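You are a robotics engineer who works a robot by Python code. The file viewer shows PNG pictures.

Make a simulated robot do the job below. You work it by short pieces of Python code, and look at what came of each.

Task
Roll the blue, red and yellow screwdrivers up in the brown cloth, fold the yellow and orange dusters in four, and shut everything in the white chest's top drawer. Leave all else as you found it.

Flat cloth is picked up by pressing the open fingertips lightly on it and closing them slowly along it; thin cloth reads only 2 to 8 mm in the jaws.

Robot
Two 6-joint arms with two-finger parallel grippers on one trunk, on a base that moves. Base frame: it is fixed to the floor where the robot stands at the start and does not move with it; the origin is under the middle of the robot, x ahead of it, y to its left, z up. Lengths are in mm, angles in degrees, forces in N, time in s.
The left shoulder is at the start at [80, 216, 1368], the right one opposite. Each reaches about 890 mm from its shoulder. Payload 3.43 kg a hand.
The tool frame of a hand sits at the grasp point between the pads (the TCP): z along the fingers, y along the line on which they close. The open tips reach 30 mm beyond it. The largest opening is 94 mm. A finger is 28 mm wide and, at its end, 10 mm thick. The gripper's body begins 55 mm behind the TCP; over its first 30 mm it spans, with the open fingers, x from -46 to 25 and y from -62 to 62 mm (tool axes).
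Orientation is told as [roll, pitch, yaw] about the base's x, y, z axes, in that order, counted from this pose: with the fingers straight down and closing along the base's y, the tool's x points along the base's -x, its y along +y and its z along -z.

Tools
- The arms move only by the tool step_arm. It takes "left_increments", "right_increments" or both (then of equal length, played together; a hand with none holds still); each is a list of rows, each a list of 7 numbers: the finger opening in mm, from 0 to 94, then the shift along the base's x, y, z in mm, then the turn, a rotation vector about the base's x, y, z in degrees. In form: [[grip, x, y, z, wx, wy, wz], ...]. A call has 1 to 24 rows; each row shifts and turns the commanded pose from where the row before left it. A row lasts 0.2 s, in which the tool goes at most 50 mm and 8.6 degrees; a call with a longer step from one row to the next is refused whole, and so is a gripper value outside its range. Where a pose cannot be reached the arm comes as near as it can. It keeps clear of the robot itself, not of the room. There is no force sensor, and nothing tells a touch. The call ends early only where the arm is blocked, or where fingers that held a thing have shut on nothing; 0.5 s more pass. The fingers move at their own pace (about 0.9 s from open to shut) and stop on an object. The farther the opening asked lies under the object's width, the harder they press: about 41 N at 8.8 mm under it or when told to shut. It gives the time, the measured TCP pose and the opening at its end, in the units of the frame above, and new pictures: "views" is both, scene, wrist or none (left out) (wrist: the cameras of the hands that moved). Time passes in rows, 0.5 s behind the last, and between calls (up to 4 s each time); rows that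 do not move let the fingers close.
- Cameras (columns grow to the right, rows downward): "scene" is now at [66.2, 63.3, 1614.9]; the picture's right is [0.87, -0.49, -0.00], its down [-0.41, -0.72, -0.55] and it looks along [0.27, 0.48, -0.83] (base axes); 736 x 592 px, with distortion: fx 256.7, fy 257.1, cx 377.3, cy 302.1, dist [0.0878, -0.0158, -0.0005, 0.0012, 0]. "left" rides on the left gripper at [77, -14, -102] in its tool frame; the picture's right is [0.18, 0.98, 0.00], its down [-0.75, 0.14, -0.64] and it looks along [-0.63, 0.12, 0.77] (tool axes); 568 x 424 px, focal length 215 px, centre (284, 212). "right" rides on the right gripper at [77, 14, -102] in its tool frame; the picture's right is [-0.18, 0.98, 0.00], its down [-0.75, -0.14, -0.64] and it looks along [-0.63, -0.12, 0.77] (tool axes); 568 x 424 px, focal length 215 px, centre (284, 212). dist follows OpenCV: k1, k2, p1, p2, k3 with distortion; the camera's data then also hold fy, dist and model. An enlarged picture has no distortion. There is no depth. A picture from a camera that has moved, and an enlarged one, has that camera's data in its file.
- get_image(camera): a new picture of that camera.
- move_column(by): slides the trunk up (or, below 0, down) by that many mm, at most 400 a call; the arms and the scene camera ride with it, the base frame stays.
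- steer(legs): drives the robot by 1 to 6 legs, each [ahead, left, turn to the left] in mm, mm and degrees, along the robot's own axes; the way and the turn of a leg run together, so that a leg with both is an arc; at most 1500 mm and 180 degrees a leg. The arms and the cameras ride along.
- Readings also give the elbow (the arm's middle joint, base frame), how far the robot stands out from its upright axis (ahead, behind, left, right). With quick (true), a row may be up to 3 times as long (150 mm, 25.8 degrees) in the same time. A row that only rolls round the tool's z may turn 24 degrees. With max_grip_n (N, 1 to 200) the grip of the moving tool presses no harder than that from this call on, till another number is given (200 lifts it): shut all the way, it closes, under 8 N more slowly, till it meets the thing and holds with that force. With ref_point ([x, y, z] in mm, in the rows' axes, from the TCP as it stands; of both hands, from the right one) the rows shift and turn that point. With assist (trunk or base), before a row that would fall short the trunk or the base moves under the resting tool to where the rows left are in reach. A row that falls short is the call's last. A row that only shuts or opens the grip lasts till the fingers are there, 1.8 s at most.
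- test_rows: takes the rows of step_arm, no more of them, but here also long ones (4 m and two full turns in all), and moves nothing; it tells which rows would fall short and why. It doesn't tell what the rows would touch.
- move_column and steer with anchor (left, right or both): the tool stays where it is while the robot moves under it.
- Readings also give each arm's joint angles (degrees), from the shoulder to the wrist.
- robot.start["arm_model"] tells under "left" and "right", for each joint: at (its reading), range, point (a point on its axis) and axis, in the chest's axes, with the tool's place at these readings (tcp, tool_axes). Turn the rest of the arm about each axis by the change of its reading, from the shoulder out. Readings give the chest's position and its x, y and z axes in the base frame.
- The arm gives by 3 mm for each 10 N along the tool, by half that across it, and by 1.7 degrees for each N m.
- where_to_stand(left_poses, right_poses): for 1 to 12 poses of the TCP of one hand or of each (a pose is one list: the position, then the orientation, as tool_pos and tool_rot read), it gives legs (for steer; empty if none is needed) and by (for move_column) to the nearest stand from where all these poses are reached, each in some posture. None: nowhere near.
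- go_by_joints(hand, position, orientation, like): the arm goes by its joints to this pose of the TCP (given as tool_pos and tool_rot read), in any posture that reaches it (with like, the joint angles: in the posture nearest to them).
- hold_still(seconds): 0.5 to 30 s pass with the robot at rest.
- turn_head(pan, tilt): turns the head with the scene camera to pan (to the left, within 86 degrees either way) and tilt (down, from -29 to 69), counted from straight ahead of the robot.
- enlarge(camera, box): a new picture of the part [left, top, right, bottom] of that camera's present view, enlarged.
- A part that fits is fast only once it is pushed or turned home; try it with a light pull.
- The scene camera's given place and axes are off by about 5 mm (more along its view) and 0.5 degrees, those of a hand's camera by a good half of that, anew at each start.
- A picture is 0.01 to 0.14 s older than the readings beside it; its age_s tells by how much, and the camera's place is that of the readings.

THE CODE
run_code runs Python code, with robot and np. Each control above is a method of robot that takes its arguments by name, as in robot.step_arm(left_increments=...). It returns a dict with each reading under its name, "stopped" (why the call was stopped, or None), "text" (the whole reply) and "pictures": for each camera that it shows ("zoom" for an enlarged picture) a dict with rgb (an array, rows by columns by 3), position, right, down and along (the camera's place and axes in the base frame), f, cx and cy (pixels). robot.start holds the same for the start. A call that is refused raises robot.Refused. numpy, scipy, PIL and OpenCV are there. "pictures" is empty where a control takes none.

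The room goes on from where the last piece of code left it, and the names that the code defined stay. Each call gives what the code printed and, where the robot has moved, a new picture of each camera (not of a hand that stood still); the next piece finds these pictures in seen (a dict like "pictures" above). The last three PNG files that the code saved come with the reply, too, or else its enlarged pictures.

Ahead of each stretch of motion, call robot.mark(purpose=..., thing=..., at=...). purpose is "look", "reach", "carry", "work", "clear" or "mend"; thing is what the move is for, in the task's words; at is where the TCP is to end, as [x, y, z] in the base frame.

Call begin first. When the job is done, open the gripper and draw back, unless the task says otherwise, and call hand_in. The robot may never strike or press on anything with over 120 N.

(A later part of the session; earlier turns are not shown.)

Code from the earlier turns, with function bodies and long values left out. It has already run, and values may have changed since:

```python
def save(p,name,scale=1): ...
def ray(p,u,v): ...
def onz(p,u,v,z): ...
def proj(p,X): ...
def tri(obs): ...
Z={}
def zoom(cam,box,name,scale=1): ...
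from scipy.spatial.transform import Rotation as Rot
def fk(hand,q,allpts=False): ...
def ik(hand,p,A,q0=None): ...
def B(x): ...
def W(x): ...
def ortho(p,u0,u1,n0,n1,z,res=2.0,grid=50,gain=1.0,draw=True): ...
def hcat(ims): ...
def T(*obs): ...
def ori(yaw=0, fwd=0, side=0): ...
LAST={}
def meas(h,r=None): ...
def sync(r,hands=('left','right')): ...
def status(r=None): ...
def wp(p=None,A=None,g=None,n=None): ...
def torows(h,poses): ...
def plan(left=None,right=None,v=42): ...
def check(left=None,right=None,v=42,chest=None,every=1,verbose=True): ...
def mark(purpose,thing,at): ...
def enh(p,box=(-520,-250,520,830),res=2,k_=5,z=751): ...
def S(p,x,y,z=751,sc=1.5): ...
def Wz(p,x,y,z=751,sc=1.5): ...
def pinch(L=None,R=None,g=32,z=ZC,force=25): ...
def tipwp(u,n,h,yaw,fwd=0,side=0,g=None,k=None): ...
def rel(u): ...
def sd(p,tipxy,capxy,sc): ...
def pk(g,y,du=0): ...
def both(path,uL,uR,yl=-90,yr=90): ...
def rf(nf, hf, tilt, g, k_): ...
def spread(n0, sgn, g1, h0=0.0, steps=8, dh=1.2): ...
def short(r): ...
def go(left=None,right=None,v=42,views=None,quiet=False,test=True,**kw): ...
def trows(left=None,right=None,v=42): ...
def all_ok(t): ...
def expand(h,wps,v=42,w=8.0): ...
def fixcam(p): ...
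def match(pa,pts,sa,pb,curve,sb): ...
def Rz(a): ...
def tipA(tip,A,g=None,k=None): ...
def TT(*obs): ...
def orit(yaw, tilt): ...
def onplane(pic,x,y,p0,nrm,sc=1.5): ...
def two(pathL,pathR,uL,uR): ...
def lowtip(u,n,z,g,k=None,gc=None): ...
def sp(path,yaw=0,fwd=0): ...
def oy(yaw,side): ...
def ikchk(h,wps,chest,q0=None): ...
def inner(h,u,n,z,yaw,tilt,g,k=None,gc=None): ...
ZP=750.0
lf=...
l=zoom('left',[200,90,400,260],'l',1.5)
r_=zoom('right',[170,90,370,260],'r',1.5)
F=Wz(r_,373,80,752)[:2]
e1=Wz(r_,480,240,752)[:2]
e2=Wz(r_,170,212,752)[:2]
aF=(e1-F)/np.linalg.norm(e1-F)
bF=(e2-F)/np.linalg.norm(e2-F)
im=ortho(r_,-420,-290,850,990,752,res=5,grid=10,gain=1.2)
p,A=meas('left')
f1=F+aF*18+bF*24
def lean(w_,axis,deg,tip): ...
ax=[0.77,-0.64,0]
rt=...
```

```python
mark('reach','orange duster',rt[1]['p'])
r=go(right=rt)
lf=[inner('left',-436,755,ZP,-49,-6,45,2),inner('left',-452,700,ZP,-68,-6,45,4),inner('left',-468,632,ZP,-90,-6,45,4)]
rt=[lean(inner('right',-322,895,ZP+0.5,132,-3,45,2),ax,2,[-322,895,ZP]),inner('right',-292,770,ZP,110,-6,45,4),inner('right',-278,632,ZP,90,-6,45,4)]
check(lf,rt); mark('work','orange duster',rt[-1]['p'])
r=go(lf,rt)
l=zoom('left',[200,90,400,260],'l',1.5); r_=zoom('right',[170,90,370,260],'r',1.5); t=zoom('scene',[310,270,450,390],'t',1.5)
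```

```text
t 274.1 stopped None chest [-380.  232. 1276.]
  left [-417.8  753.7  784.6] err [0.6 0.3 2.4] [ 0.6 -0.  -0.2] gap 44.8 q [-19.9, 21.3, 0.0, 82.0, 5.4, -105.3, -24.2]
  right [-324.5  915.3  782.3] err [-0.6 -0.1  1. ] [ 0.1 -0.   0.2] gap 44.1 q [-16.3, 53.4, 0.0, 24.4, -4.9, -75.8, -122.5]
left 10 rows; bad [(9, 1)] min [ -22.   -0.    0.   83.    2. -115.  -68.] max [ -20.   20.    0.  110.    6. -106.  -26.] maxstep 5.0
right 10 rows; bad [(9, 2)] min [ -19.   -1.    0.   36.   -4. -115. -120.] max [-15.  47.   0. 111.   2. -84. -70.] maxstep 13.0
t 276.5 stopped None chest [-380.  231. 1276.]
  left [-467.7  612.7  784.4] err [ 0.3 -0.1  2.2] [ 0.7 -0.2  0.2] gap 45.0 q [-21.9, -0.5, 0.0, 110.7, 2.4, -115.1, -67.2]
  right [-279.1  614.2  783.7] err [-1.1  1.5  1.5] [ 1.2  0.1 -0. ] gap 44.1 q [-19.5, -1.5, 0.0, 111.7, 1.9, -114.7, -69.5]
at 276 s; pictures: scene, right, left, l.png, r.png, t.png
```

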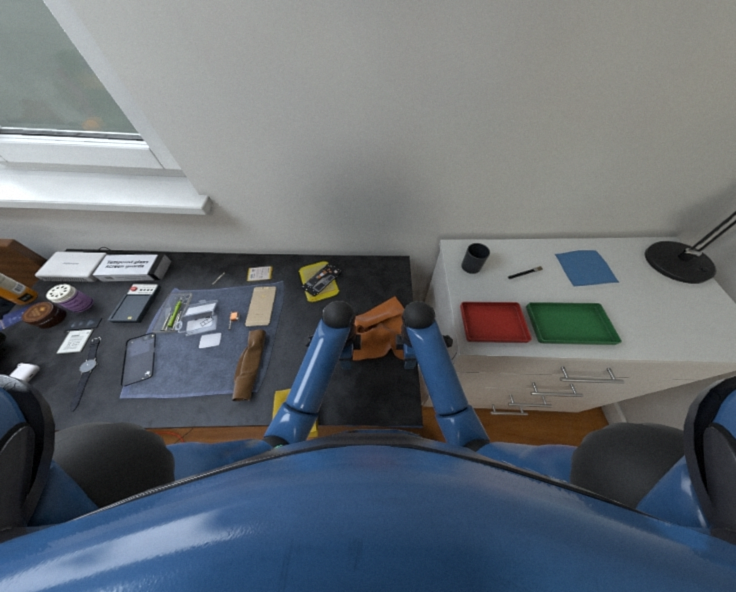

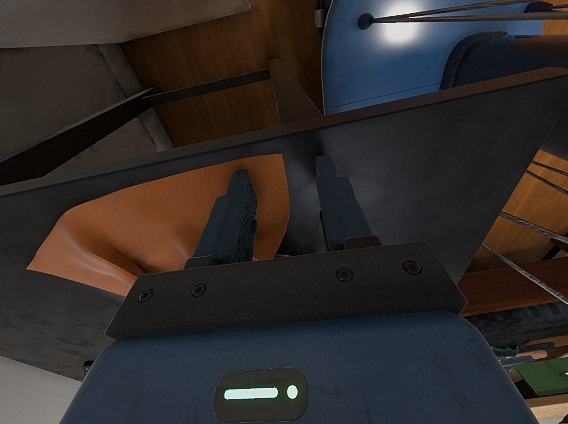

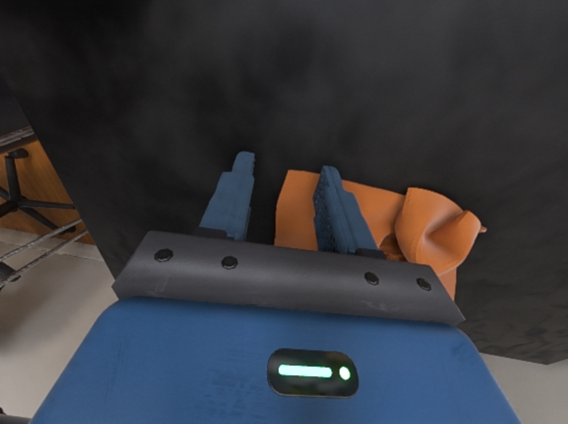

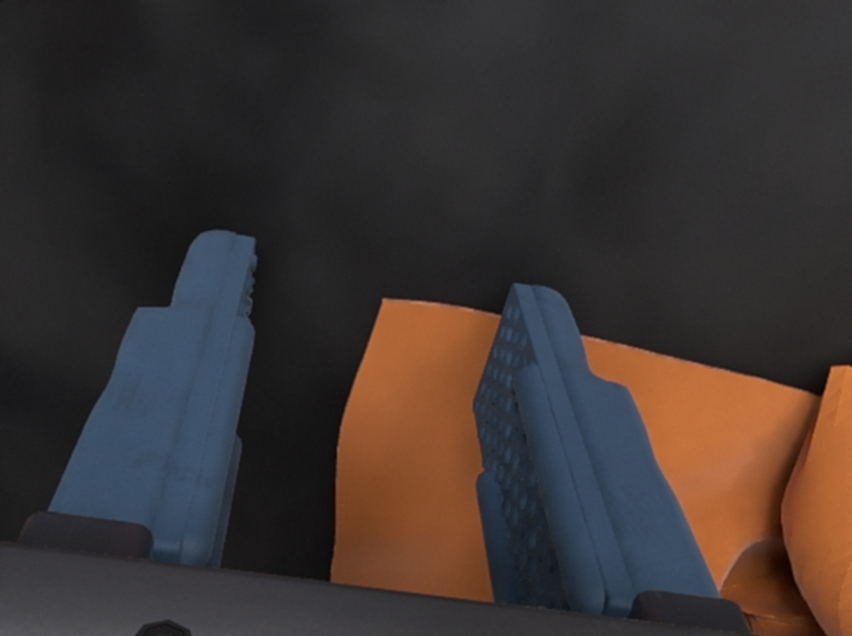

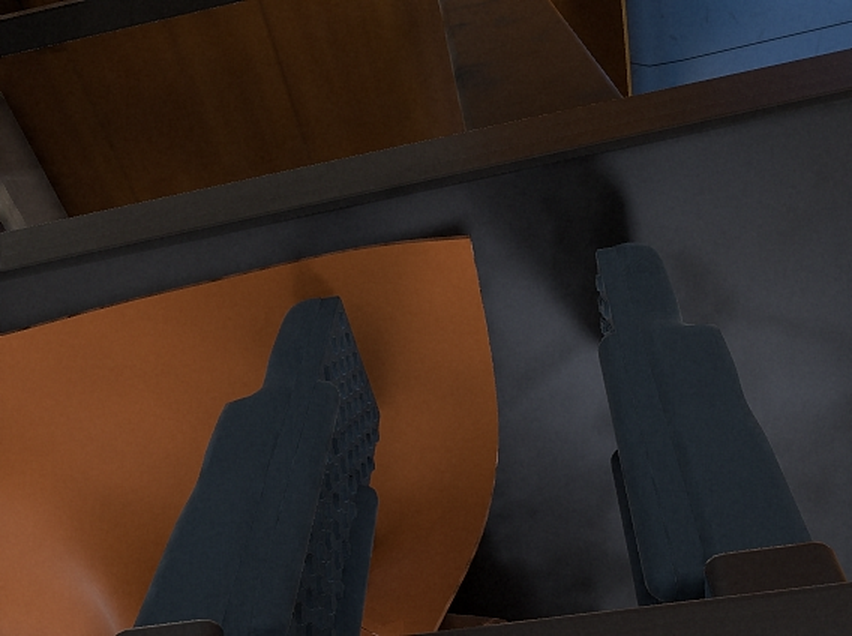

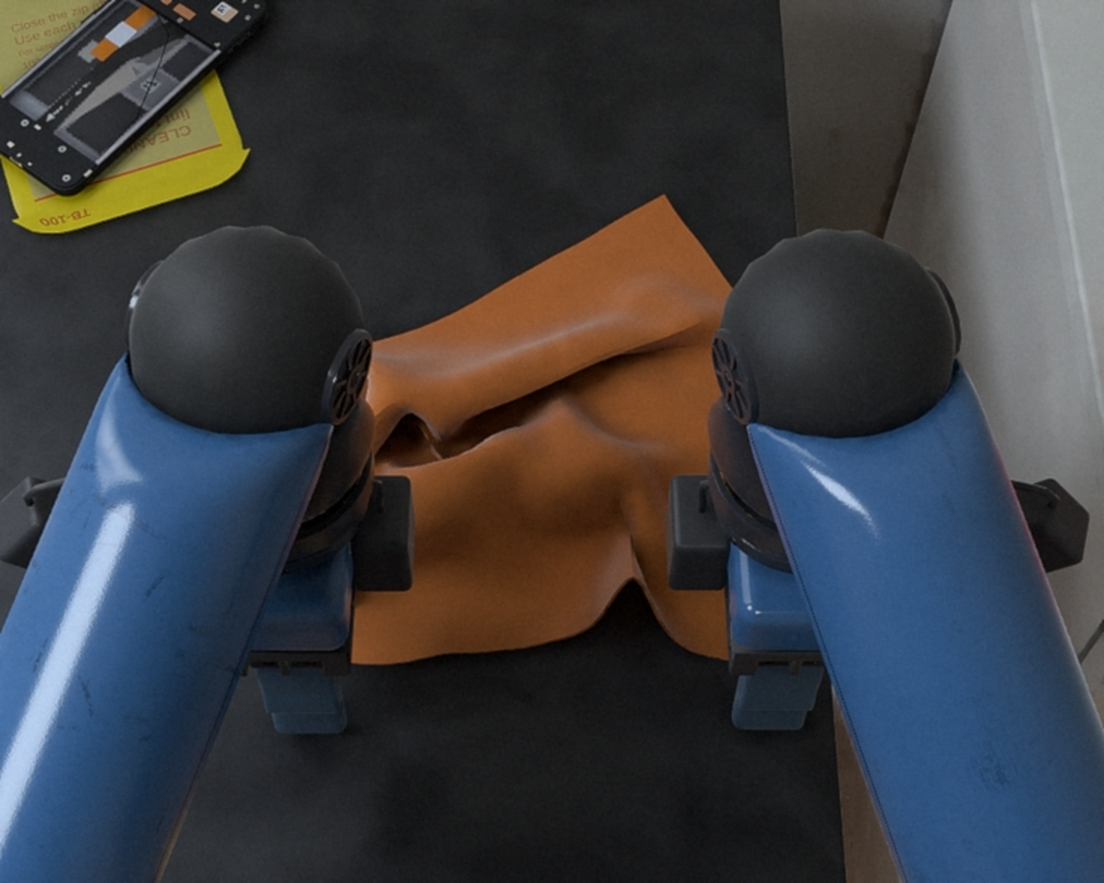

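```python
mark('work','orange duster',[-276,425,783])
r=go([inner('left',-470,630,749.4,-90,-4,45,1)],[inner('right',-276,630,749.2,90,-4,45,1)])
r=robot.steer(legs=[[-186,0,0]]); print(r['stopped']); sync(r); status()
l=zoom('left',[200,90,400,260],'l',1.5); r_=zoom('right',[170,90,370,260],'r',1.5); t=zoom('scene',[310,270,450,390],'t',1.5)
```

```text
t 277.1 stopped None chest [-380.  232. 1275.]
  left [-469.4  610.6  783.5] err [0.6 0.9 2.6] [ 0.6 -0.1  0.1] gap 44.8 q [-22.3, -1.8, 0.0, 112.2, 1.5, -113.6, -67.3]
  right [-277.6  611.3  783. ] err [-1.6  1.7  2.3] [0.6 0.2 0.1] gap 44.1 q [-19.7, -2.7, 0.0, 113.1, 1.5, -113.5, -69.7]
None
t 278.9 stopped None chest [-379.   44. 1275.]
  left [-469.5  422.8  783.4] err [0. 0. 0.] [0. 0. 0.] gap 45.0 q [-22.1, -1.9, 0.0, 112.2, 1.6, -113.5, -67.4]
  right [-276.3  423.7  783. ] err [0. 0. 0.] [0. 0. 0.] gap 44.3 q [-19.7, -2.7, 0.0, 113.0, 1.4, -113.6, -69.6]
at 279 s; pictures: scene, right, left, l.png, r.png, t.png
```

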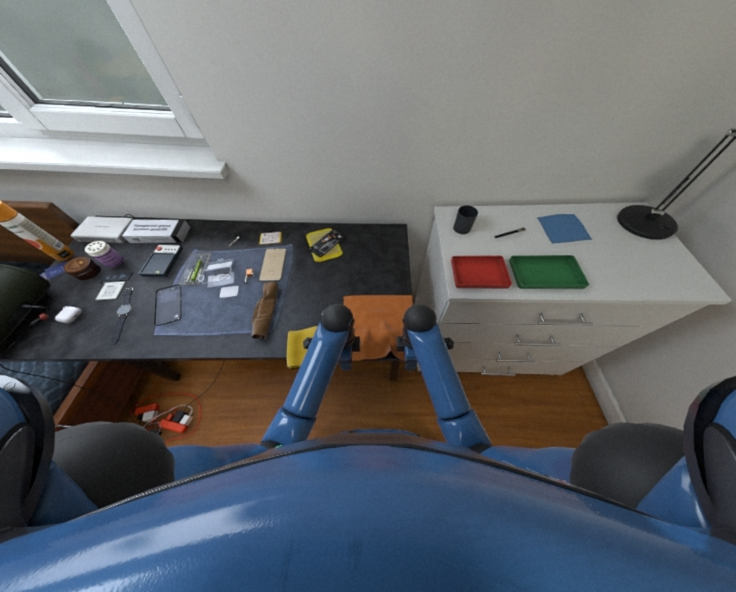

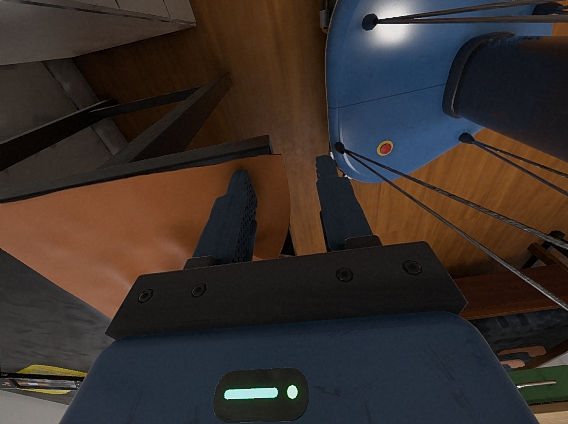

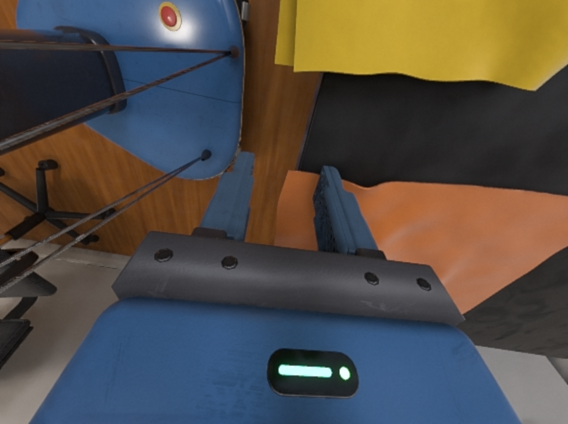

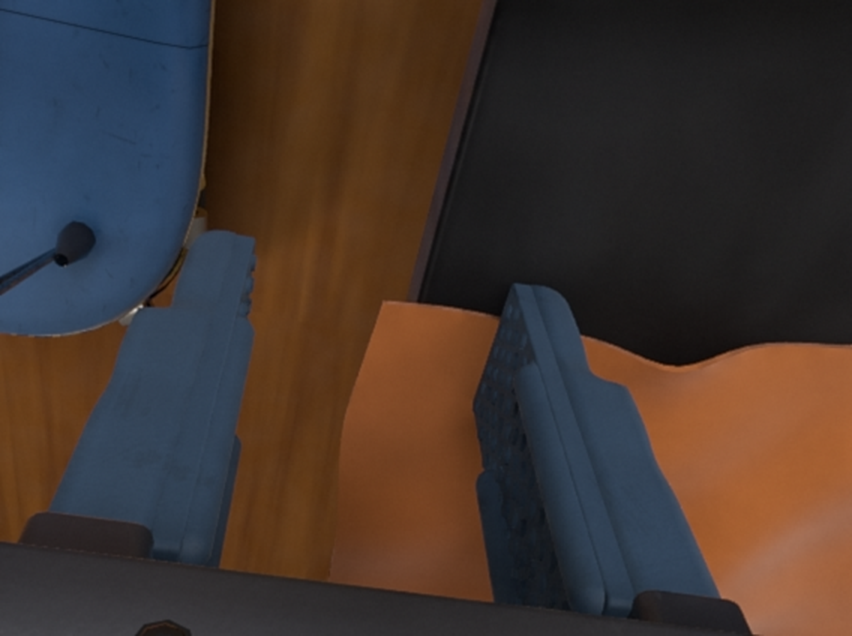

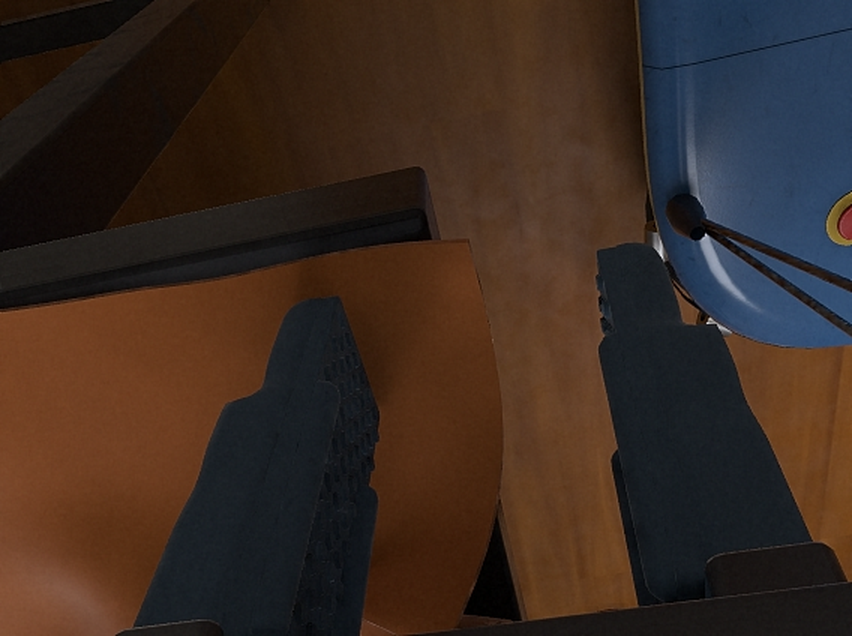

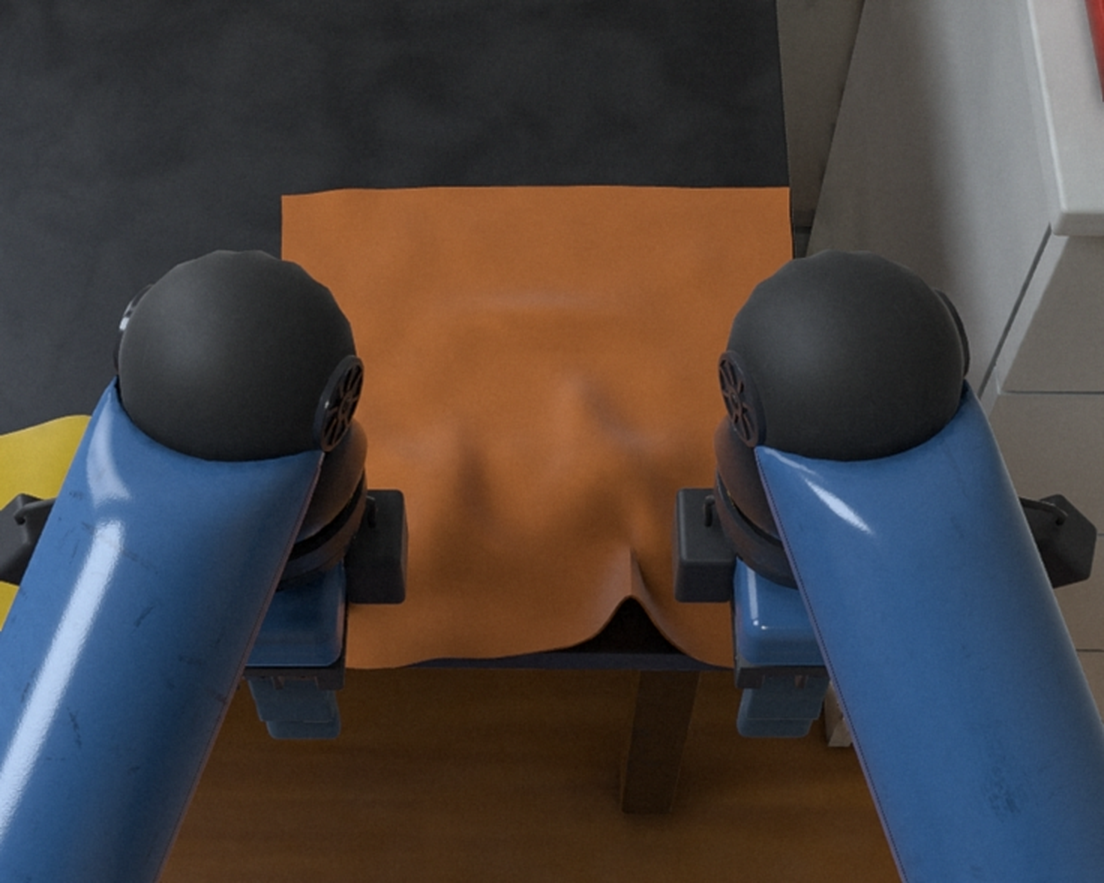

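```python
print('H',S(t,282,195,752).round(0),'E',S(t,790,187,752).round(0),'right edge',S(t,778,10,750).round(0))
print('L edge',Wz(l,422,300,750).round(1),Wz(l,497,2,750).round(1),'G',Wz(l,384,301,752).round(1),Wz(l,335,570,752).round(1))
print('R corner',Wz(r_,424,208,750).round(1),Wz(r_,520,615,750).round(1),'F',Wz(r_,469,239,752).round(1),Wz(r_,503,430,752).round(1))
for h in ('left','right'):
    p,A=meas(h); yv=A[:,1]*np.sign(A[1,1]); print(h,'inner tip',(p+30*A[:,2]+yv*LAST[h+'_finger_gap']/2).round(1))
```

```text
H [-499.  654.  752.] E [-253.  660.  752.] right edge [-252.  771.  750.]
L edge [-475.5  430.5  750. ] [-526.  430.  750.] G [-474.8  423.4  752. ] [-399.8  426.4  752. ]
R corner [-253.   426.3  750. ] [-365.1  426.5  750. ] F [-259.3  419.7  752. ] [-302.4  420.8  752. ]
left inner tip [-469.4  443.5  752.1]
right inner tip [-276.4  444.1  751.7]
at 279 s; pictures: none, as the robot has not moved
```

```python
def scoop(h,u,n,yaw):
    return [inner(h,u,n+7,749.8,yaw,2,45,1),inner(h,u,n,750.5,yaw,10,45,1),inner(h,u,n,751.3,yaw,46,45,5),inner(h,u,n,752,yaw,47,40,1,28),inner(h,u,n,752,yaw,47,28,1,12),inner(h,u,n,752.5,yaw,47,14,1,0),inner(h,u,n,753.5,yaw,47,3,1,0),wp(n=2)]
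lf=scoop('left',-470,430,-90); rt=scoop('right',-275,428.5,90)
check(lf,rt); mark('reach','orange duster',rt[-2]['p'])
r=go(lf,rt,max_grip_n=30)
l=zoom('left',[200,90,400,260],'l',1.5); r_=zoom('right',[170,90,370,260],'r',1.5); t=zoom('scene',[310,270,450,390],'t',1.5)
```

```text
left 13 rows; bad [] min [ -46.  -29.    0.  116.  -38. -108.  -66.] max [-24.  -6.   0. 123.  -1. -59. -33.] maxstep 10.0
right 13 rows; bad [] min [ -43.  -31.    0.  117.  -37. -108.  -69.] max [-21.  -7.   0. 124.  -1. -56. -34.] maxstep 11.0
t 282.0 stopped None chest [-379.   45. 1276.]
  left [-469.5  408.8  776.2] err [0.5 1.8 3.3] [ 0.4 -0.3 -0.1] gap 2.1 q [-43.2, -27.8, 0.0, 120.3, -35.3, -59.2, -37.7]
  right [-275.4  407.3  775.8] err [-0.4  1.8  2.9] [ 0.6  0.4 -0.1] gap 2.1 q [-40.3, -29.7, 0.0, 121.2, -34.7, -56.8, -39.1]
at 282 s; pictures: scene, right, left, l.png, r.png, t.png
```

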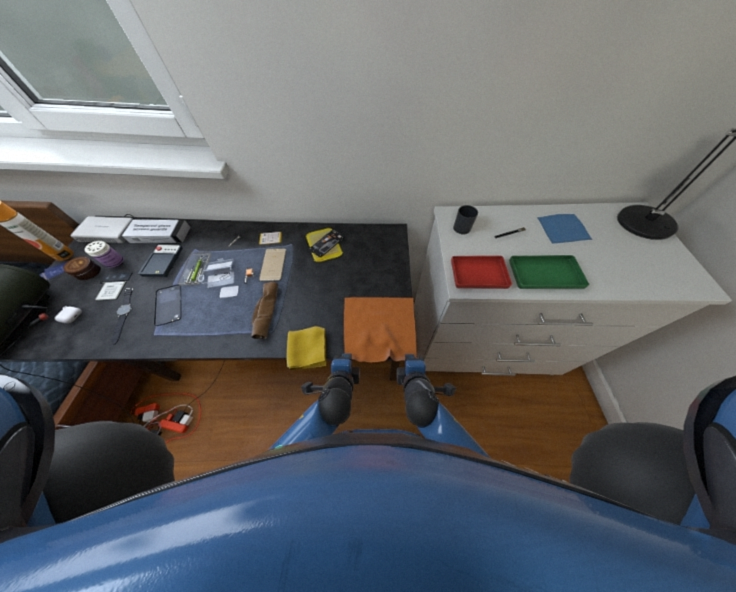

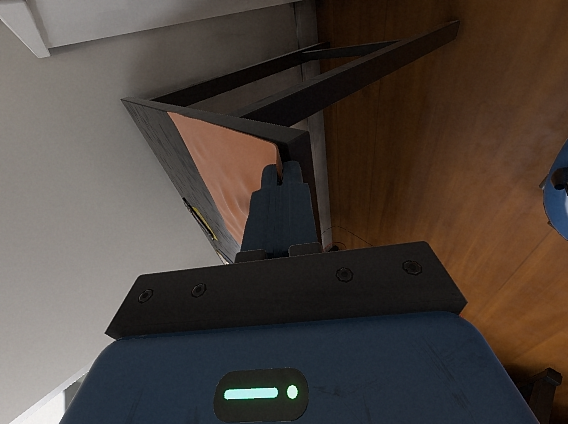

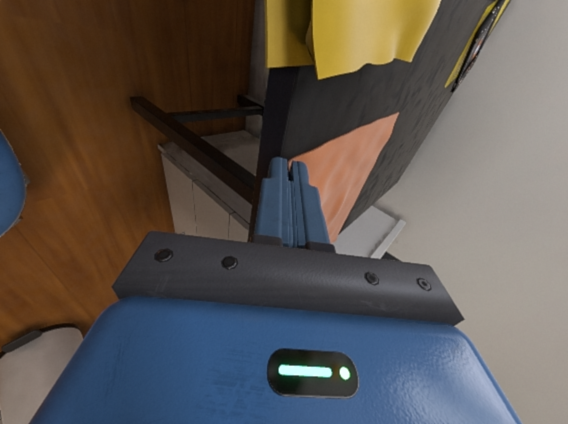

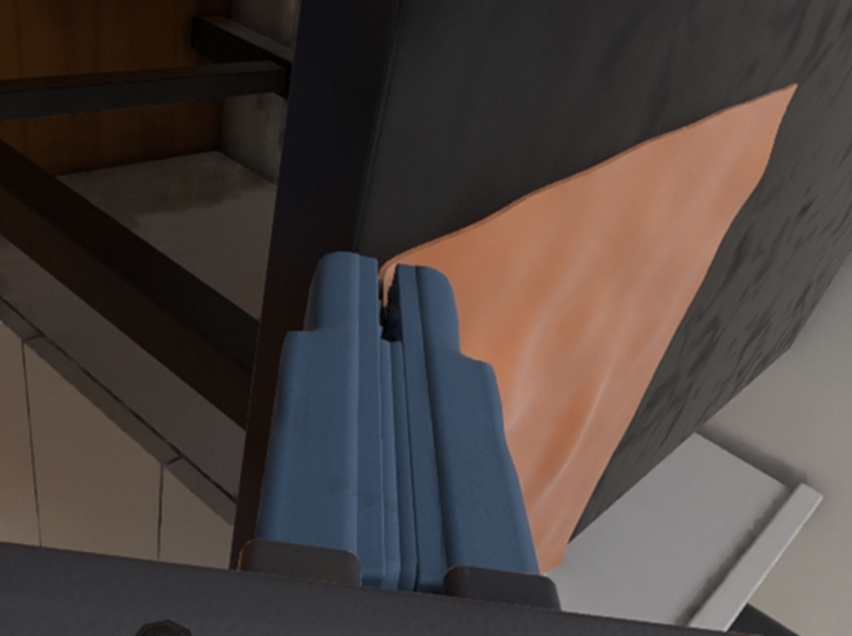

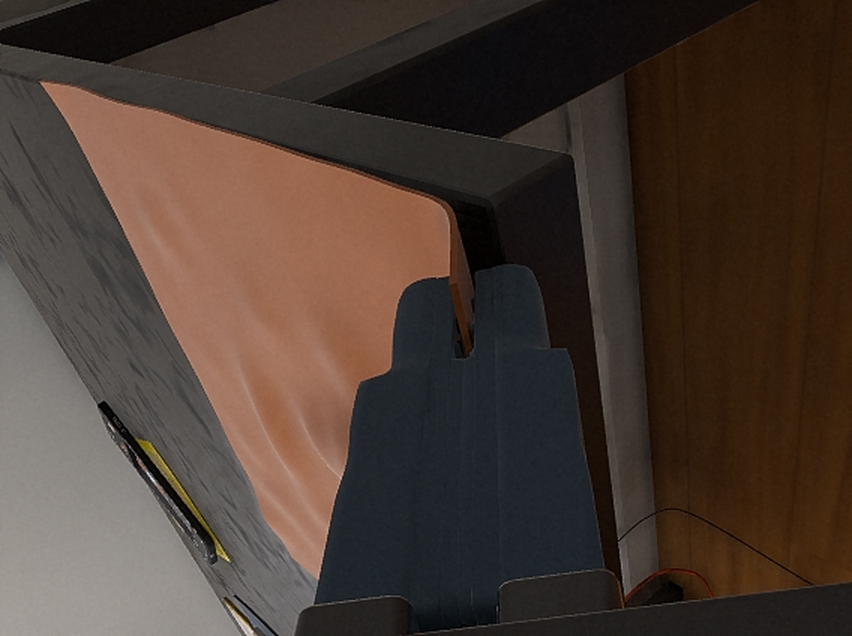

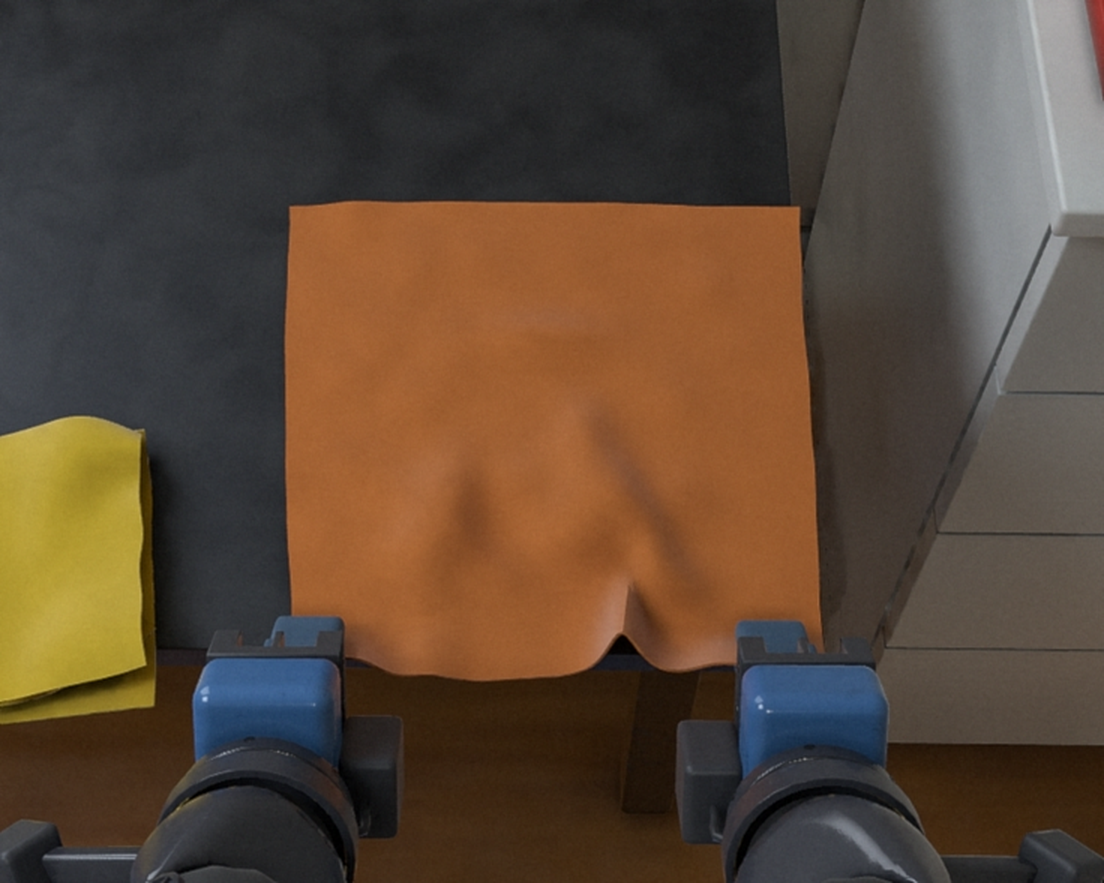

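```python
print('H',S(t,290,207,752).round(0),'E',S(t,799,207,752).round(0))
uL,uR=-461,-240
for cz in (1350,1375,1400):
    print(cz)
    path=[(395,125,40,0,1),(372,108,30,0,1),(400,100,12,0,1),(440,88,-8,0,1),(478,55,-25,0,1),(500,13,-36,0,1),(530,20,-34,0,1)]
    d=both(path,uL,uR)
    for h in d: ikchk(h,d[h],[-379,45,cz])
```

```text
H [-495.  648.  752.] E [-250.  649.  752.]
1350
left [-461.  376.  898.] e 0.0 [-48. -28.   0. 132. -29. -77. -42.]
left [-461.  357.  884.] e 0.0 [-46. -27.   0. 133. -21. -84. -46.]
left [-461.  394.  879.] e 0.0 [ -31.  -13.    0.  126.   -6. -103.  -61.]
left [-461.  444.  868.] e 11.4 [ -21.    3.    0.  107.    3. -115.  -68.]
left [-461.  491.  832.] e 21.4 [ -17.   18.    0.   77.    8. -115.  -71.]
left [-461.  518.  787.] e 0.0 [ -15.   34.    0.   41.    9. -110.  -75.]
left [-461.  547.  795.] e 0.0 [ -14.   40.    0.   31.    8. -105.  -76.]
right [-240.  376.  898.] e 0.0 [-33. -35.   0. 136. -22. -67. -55.]
right [-240.  357.  884.] e 0.0 [-30. -33.   0. 136. -15. -77. -59.]
right [-240.  394.  879.] e 0.0 [ -19.  -17.    0.  129.   -4. -101.  -72.]
right [-240.  444.  868.] e 14.0 [ -12.   -1.    0.  111.    2. -115.  -77.]
right [-240.  491.  832.] e 29.0 [  -9.   15.    0.   81.    5. -115.  -79.]
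right [-240.  518.  787.] e 0.0 [  -8.   30.    0.   47.    5. -113.  -81.]
right [-240.  547.  795.] e 0.0 [  -8.   36.    0.   40.    5. -110.  -82.]
1375
left [-461.  376.  898.] e 0.0 [-48. -28.   0. 128. -30. -73. -40.]
left [-461.  357.  884.] e 0.0 [-46. -27.   0. 128. -21. -80. -44.]
left [-461.  394.  879.] e 0.0 [-31. -14.   0. 122.  -6. -98. -61.]
left [-461.  444.  868.] e 0.0 [ -21.    3.    0.  103.    3. -114.  -68.]
left [-461.  491.  832.] e 2.7 [ -17.   19.    0.   72.    8. -115.  -72.]
left [-461.  518.  787.] e 0.0 [ -15.   39.    0.   27.    9. -101.  -76.]
left [-461.  547.  795.] e 3.8 [-14.  48.   0.  12.   8. -92. -78.]
right [-240.  376.  898.] e 0.0 [-33. -35.   0. 131. -23. -63. -53.]
right [-240.  357.  884.] e 0.0 [-30. -34.   0. 132. -16. -72. -58.]
right [-240.  394.  879.] e 0.0 [-19. -18.   0. 125.  -4. -96. -72.]
right [-240.  444.  868.] e 0.0 [ -12.    1.    0.  106.    2. -115.  -77.]
right [-240.  491.  832.] e 10.6 [  -9.   16.    0.   76.    5. -115.  -79.]
right [-240.  518.  787.] e 0.0 [  -8.   33.    0.   37.    5. -106.  -82.]
right [-240.  547.  795.] e 0.0 [  -8.   41.    0.   26.    5. -100.  -82.]
1400
left [-461.  376.  898.] e 0.0 [-48. -28.   0. 123. -31. -69. -37.]
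left [-461.  357.  884.] e 0.0 [-46. -27.   0. 124. -22. -76. -43.]
left [-461.  394.  879.] e 0.0 [-31. -14.   0. 118.  -6. -93. -60.]
left [-461.  444.  868.] e 0.0 [ -21.    3.    0.   99.    3. -110.  -68.]
left [-461.  491.  832.] e 0.0 [ -17.   20.    0.   67.    7. -111.  -72.]
left [-461.  518.  787.] e 7.3 [-15.  44.   0.  12.   9. -90. -78.]
left [-461.  547.  795.] e 14.4 [-14.  46.   0.  12.   8. -89. -78.]
right [-240.  376.  898.] e 0.0 [-33. -35.   0. 127. -24. -59. -51.]
right [-240.  357.  884.] e 0.0 [-31. -34.   0. 127. -16. -68. -57.]
right [-240.  394.  879.] e 0.0 [-19. -19.   0. 121.  -4. -92. -72.]
right [-240.  444.  868.] e 0.0 [ -12.    0.    0.  102.    2. -110.  -77.]
right [-240.  491.  832.] e 0.0 [  -9.   17.    0.   71.    4. -113.  -80.]
right [-240.  518.  787.] e 0.3 [ -8.  43.   0.  12.   5. -91. -83.]
right [-240.  547.  795.] e 7.4 [ -8.  45.   0.  12.   5. -90. -83.]
at 282 s; pictures: none, as the robot has not moved
```

```python
lf=[tipwp(-468,425,12,-90,47,0,0,1),tipwp(-453,400,22,-90,47,0,0,2),tipwp(-456,378,24,-90,43,0,0,2)]
rt=[tipwp(-268,424,12,90,47,0,0,1),tipwp(-233,400,22,90,47,0,0,2),tipwp(-235,378,24,90,43,0,0,2)]
check(lf,rt); mark('work','orange duster',[-235,358,891])
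r=go(lf,rt)
t=zoom('scene',[310,270,450,390],'t0',1.2)
r=robot.move_column(by=95); sync(r); status()
t=zoom('scene',[310,280,450,400],'t',1.5)
print('H',S(Z['t0'],290,207,752).round(0))
```

```text
left 5 rows; bad [] min [-56. -31.   0. 122. -39. -73. -37.] max [-45. -28.   0. 127. -36. -62. -30.] maxstep 5.0
right 5 rows; bad [] min [-39. -40.   0. 123. -33. -59. -45.] max [-34. -31.   0. 131. -29. -53. -41.] maxstep 4.0
t 283.4 stopped None chest [-379.   45. 1275.]
  left [-455.2  357.5  796.3] err [ 0.8 -0.1  0.4] [ 0.  -0.2  0.1] gap 1.9 q [-56.5, -30.5, 0.0, 127.5, -36.2, -73.3, -30.2]
  right [-235.6  358.3  795.6] err [-0.6  0.8 -0.3] [-0.  -0.   0.3] gap 2.1 q [-37.5, -39.5, 0.0, 131.4, -29.0, -58.8, -44.8]
t 285.6 stopped None chest [-379.   46. 1370.]
  left [-455.4  357.8  890.6] err [0. 0. 0.] [0. 0. 0.] gap 1.9 q [-56.4, -30.5, 0.0, 127.5, -36.2, -73.2, -30.4]
  right [-235.1  358.6  890.4] err [0. 0. 0.] [0. 0. 0.] gap 2.1 q [-37.3, -39.6, 0.0, 131.4, -28.8, -58.7, -45.0]
H [-495.  648.  752.]
at 286 s; pictures: scene, right, left, t0.png, t.png
```

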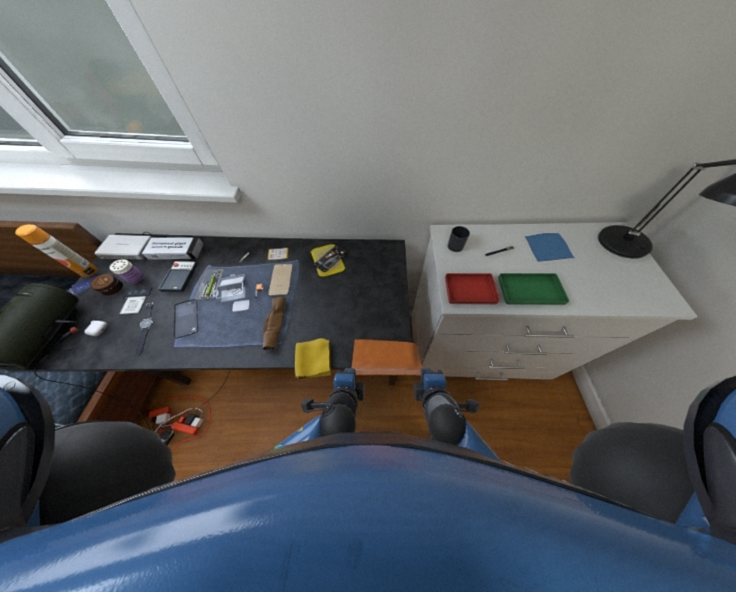

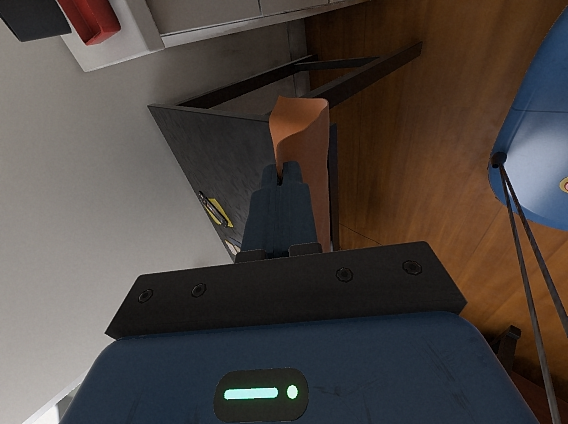

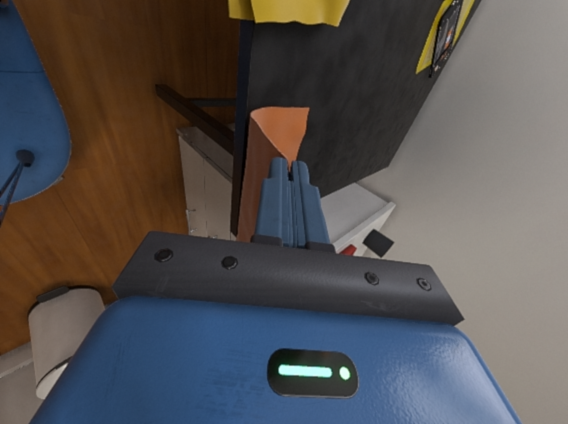

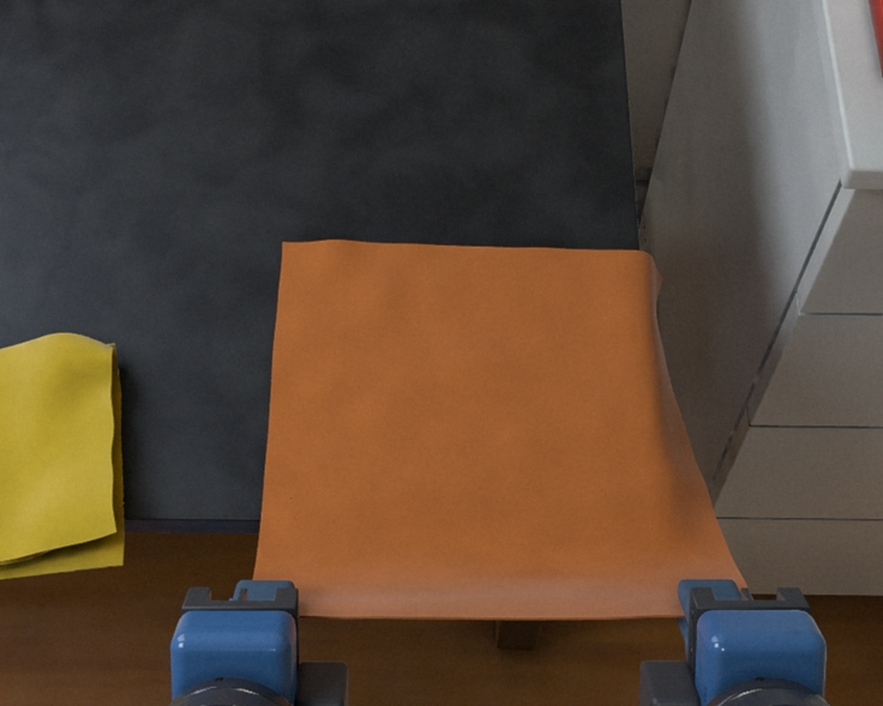

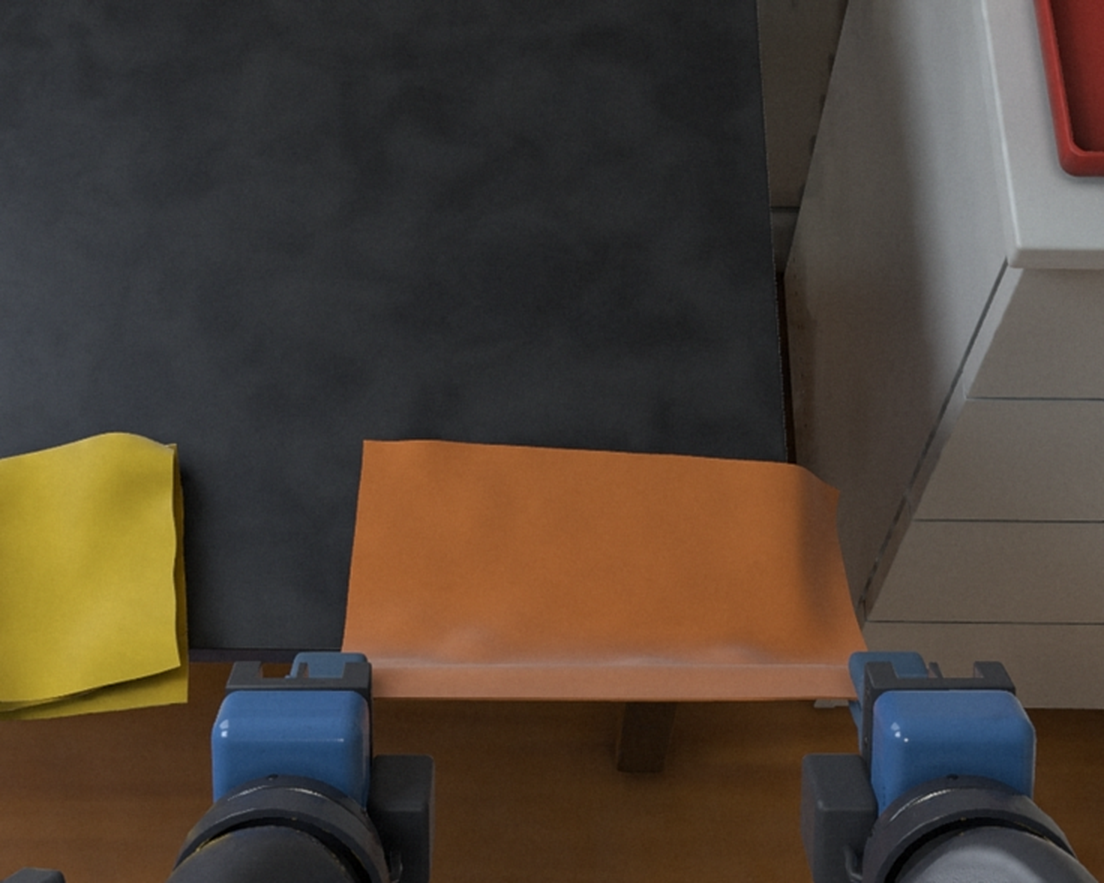

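```python
pl,pr=seen['left'],seen['right']
print('H',S(t,364,440,752).round(0),'edge@table',S(t,790,464,752).round(0),'left side',S(t,345,645,760).round(0))
l=zoom('left',[200,70,360,200],'l',1.5); r_=zoom('right',[220,70,380,200],'r',1.5)
print('H wrist',Wz(pl,308,107,752,1).round(0))
```

```text
H [-460.  530.  752.] edge@table [-252.  519.  752.] left side [-463.  426.  760.]
H wrist [-461.  532.  752.]
at 286 s; pictures: l.png, r.png
```

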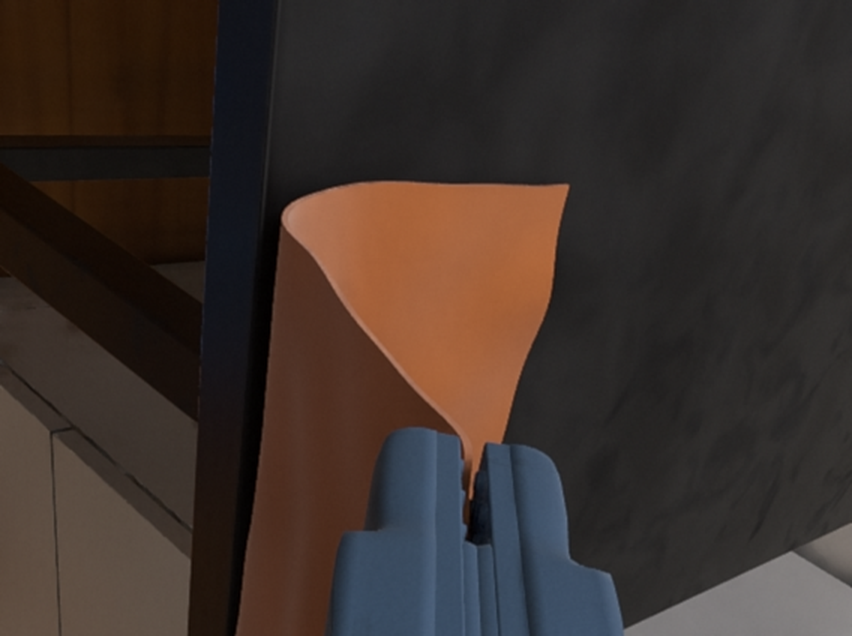

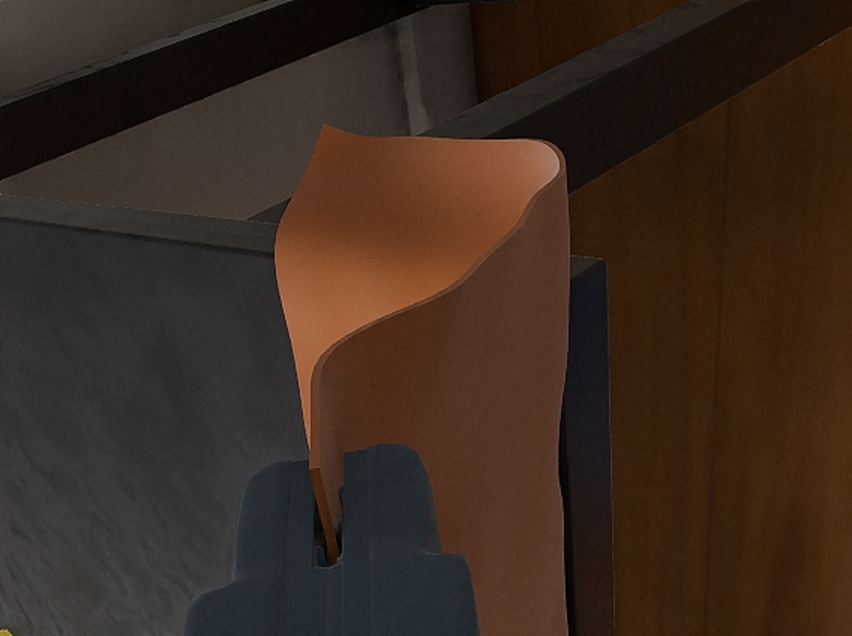

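```python
def foldpath(h,path):
    u=-455 if h=='left' else -235; yaw=(-90 if h=='left' else 90); dn=0 if h=='left' else -15
    return [tipA([u,n_+dn*w_,750+h_],Rz(-3*w_)@ori(yaw,f_),g_,k_) for n_,h_,f_,g_,k_,w_ in path]
path=[(395,108,27,0,2,0.4),(425,98,10,0,2,0.8),(455,80,-6,0,2,1),(485,52,-19,0,2,1),(503,28,-28,0,2,1)]
lf,rt=foldpath('left',path),foldpath('right',path)
path2=[(511,11,-34,0,2,1),(513,14,-34,14,2,1),(535,16,-31,14,2,1)]
check(lf+foldpath('left',path2),rt+foldpath('right',path2))
mark('work','orange duster',rt[-1]['p'])
r=go(lf,rt)
l=zoom('left',[130,40,400,260],'l',1.5); r_=zoom('right',[170,40,440,260],'r',1.5);t=zoom('scene',[330,300,450,400],'t',1.5)
```

```text
left 17 rows; bad [] min [ -48.  -27.    0.   20.  -25. -113.  -79.] max [-16.  44.   0. 128.   7. -77. -43.] maxstep 18.0
right 17 rows; bad [(8, 2)] min [ -30.  -35.    0.   45.  -19. -115.  -80.] max [ -7.  31.   0. 132.   6. -67. -57.] maxstep 12.0
t 288.3 stopped None chest [-379.   48. 1370.]
  left [-454.8  518.1  805. ] err [-0.6  1.   0.5] [-0.4 -0.4 -0.3] gap 1.9 q [-16.6, 27.5, 0.0, 54.7, 7.0, -109.7, -76.2]
  right [-234.   502.6  804.4] err [ 0.2  0.5 -0.1] [-0.3  0.  -0.2] gap 2.1 q [-7.6, 20.6, 0.0, 65.6, 5.7, -113.9, -78.0]
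at 288 s; pictures: scene, right, left, l.png, r.png, t.png
```

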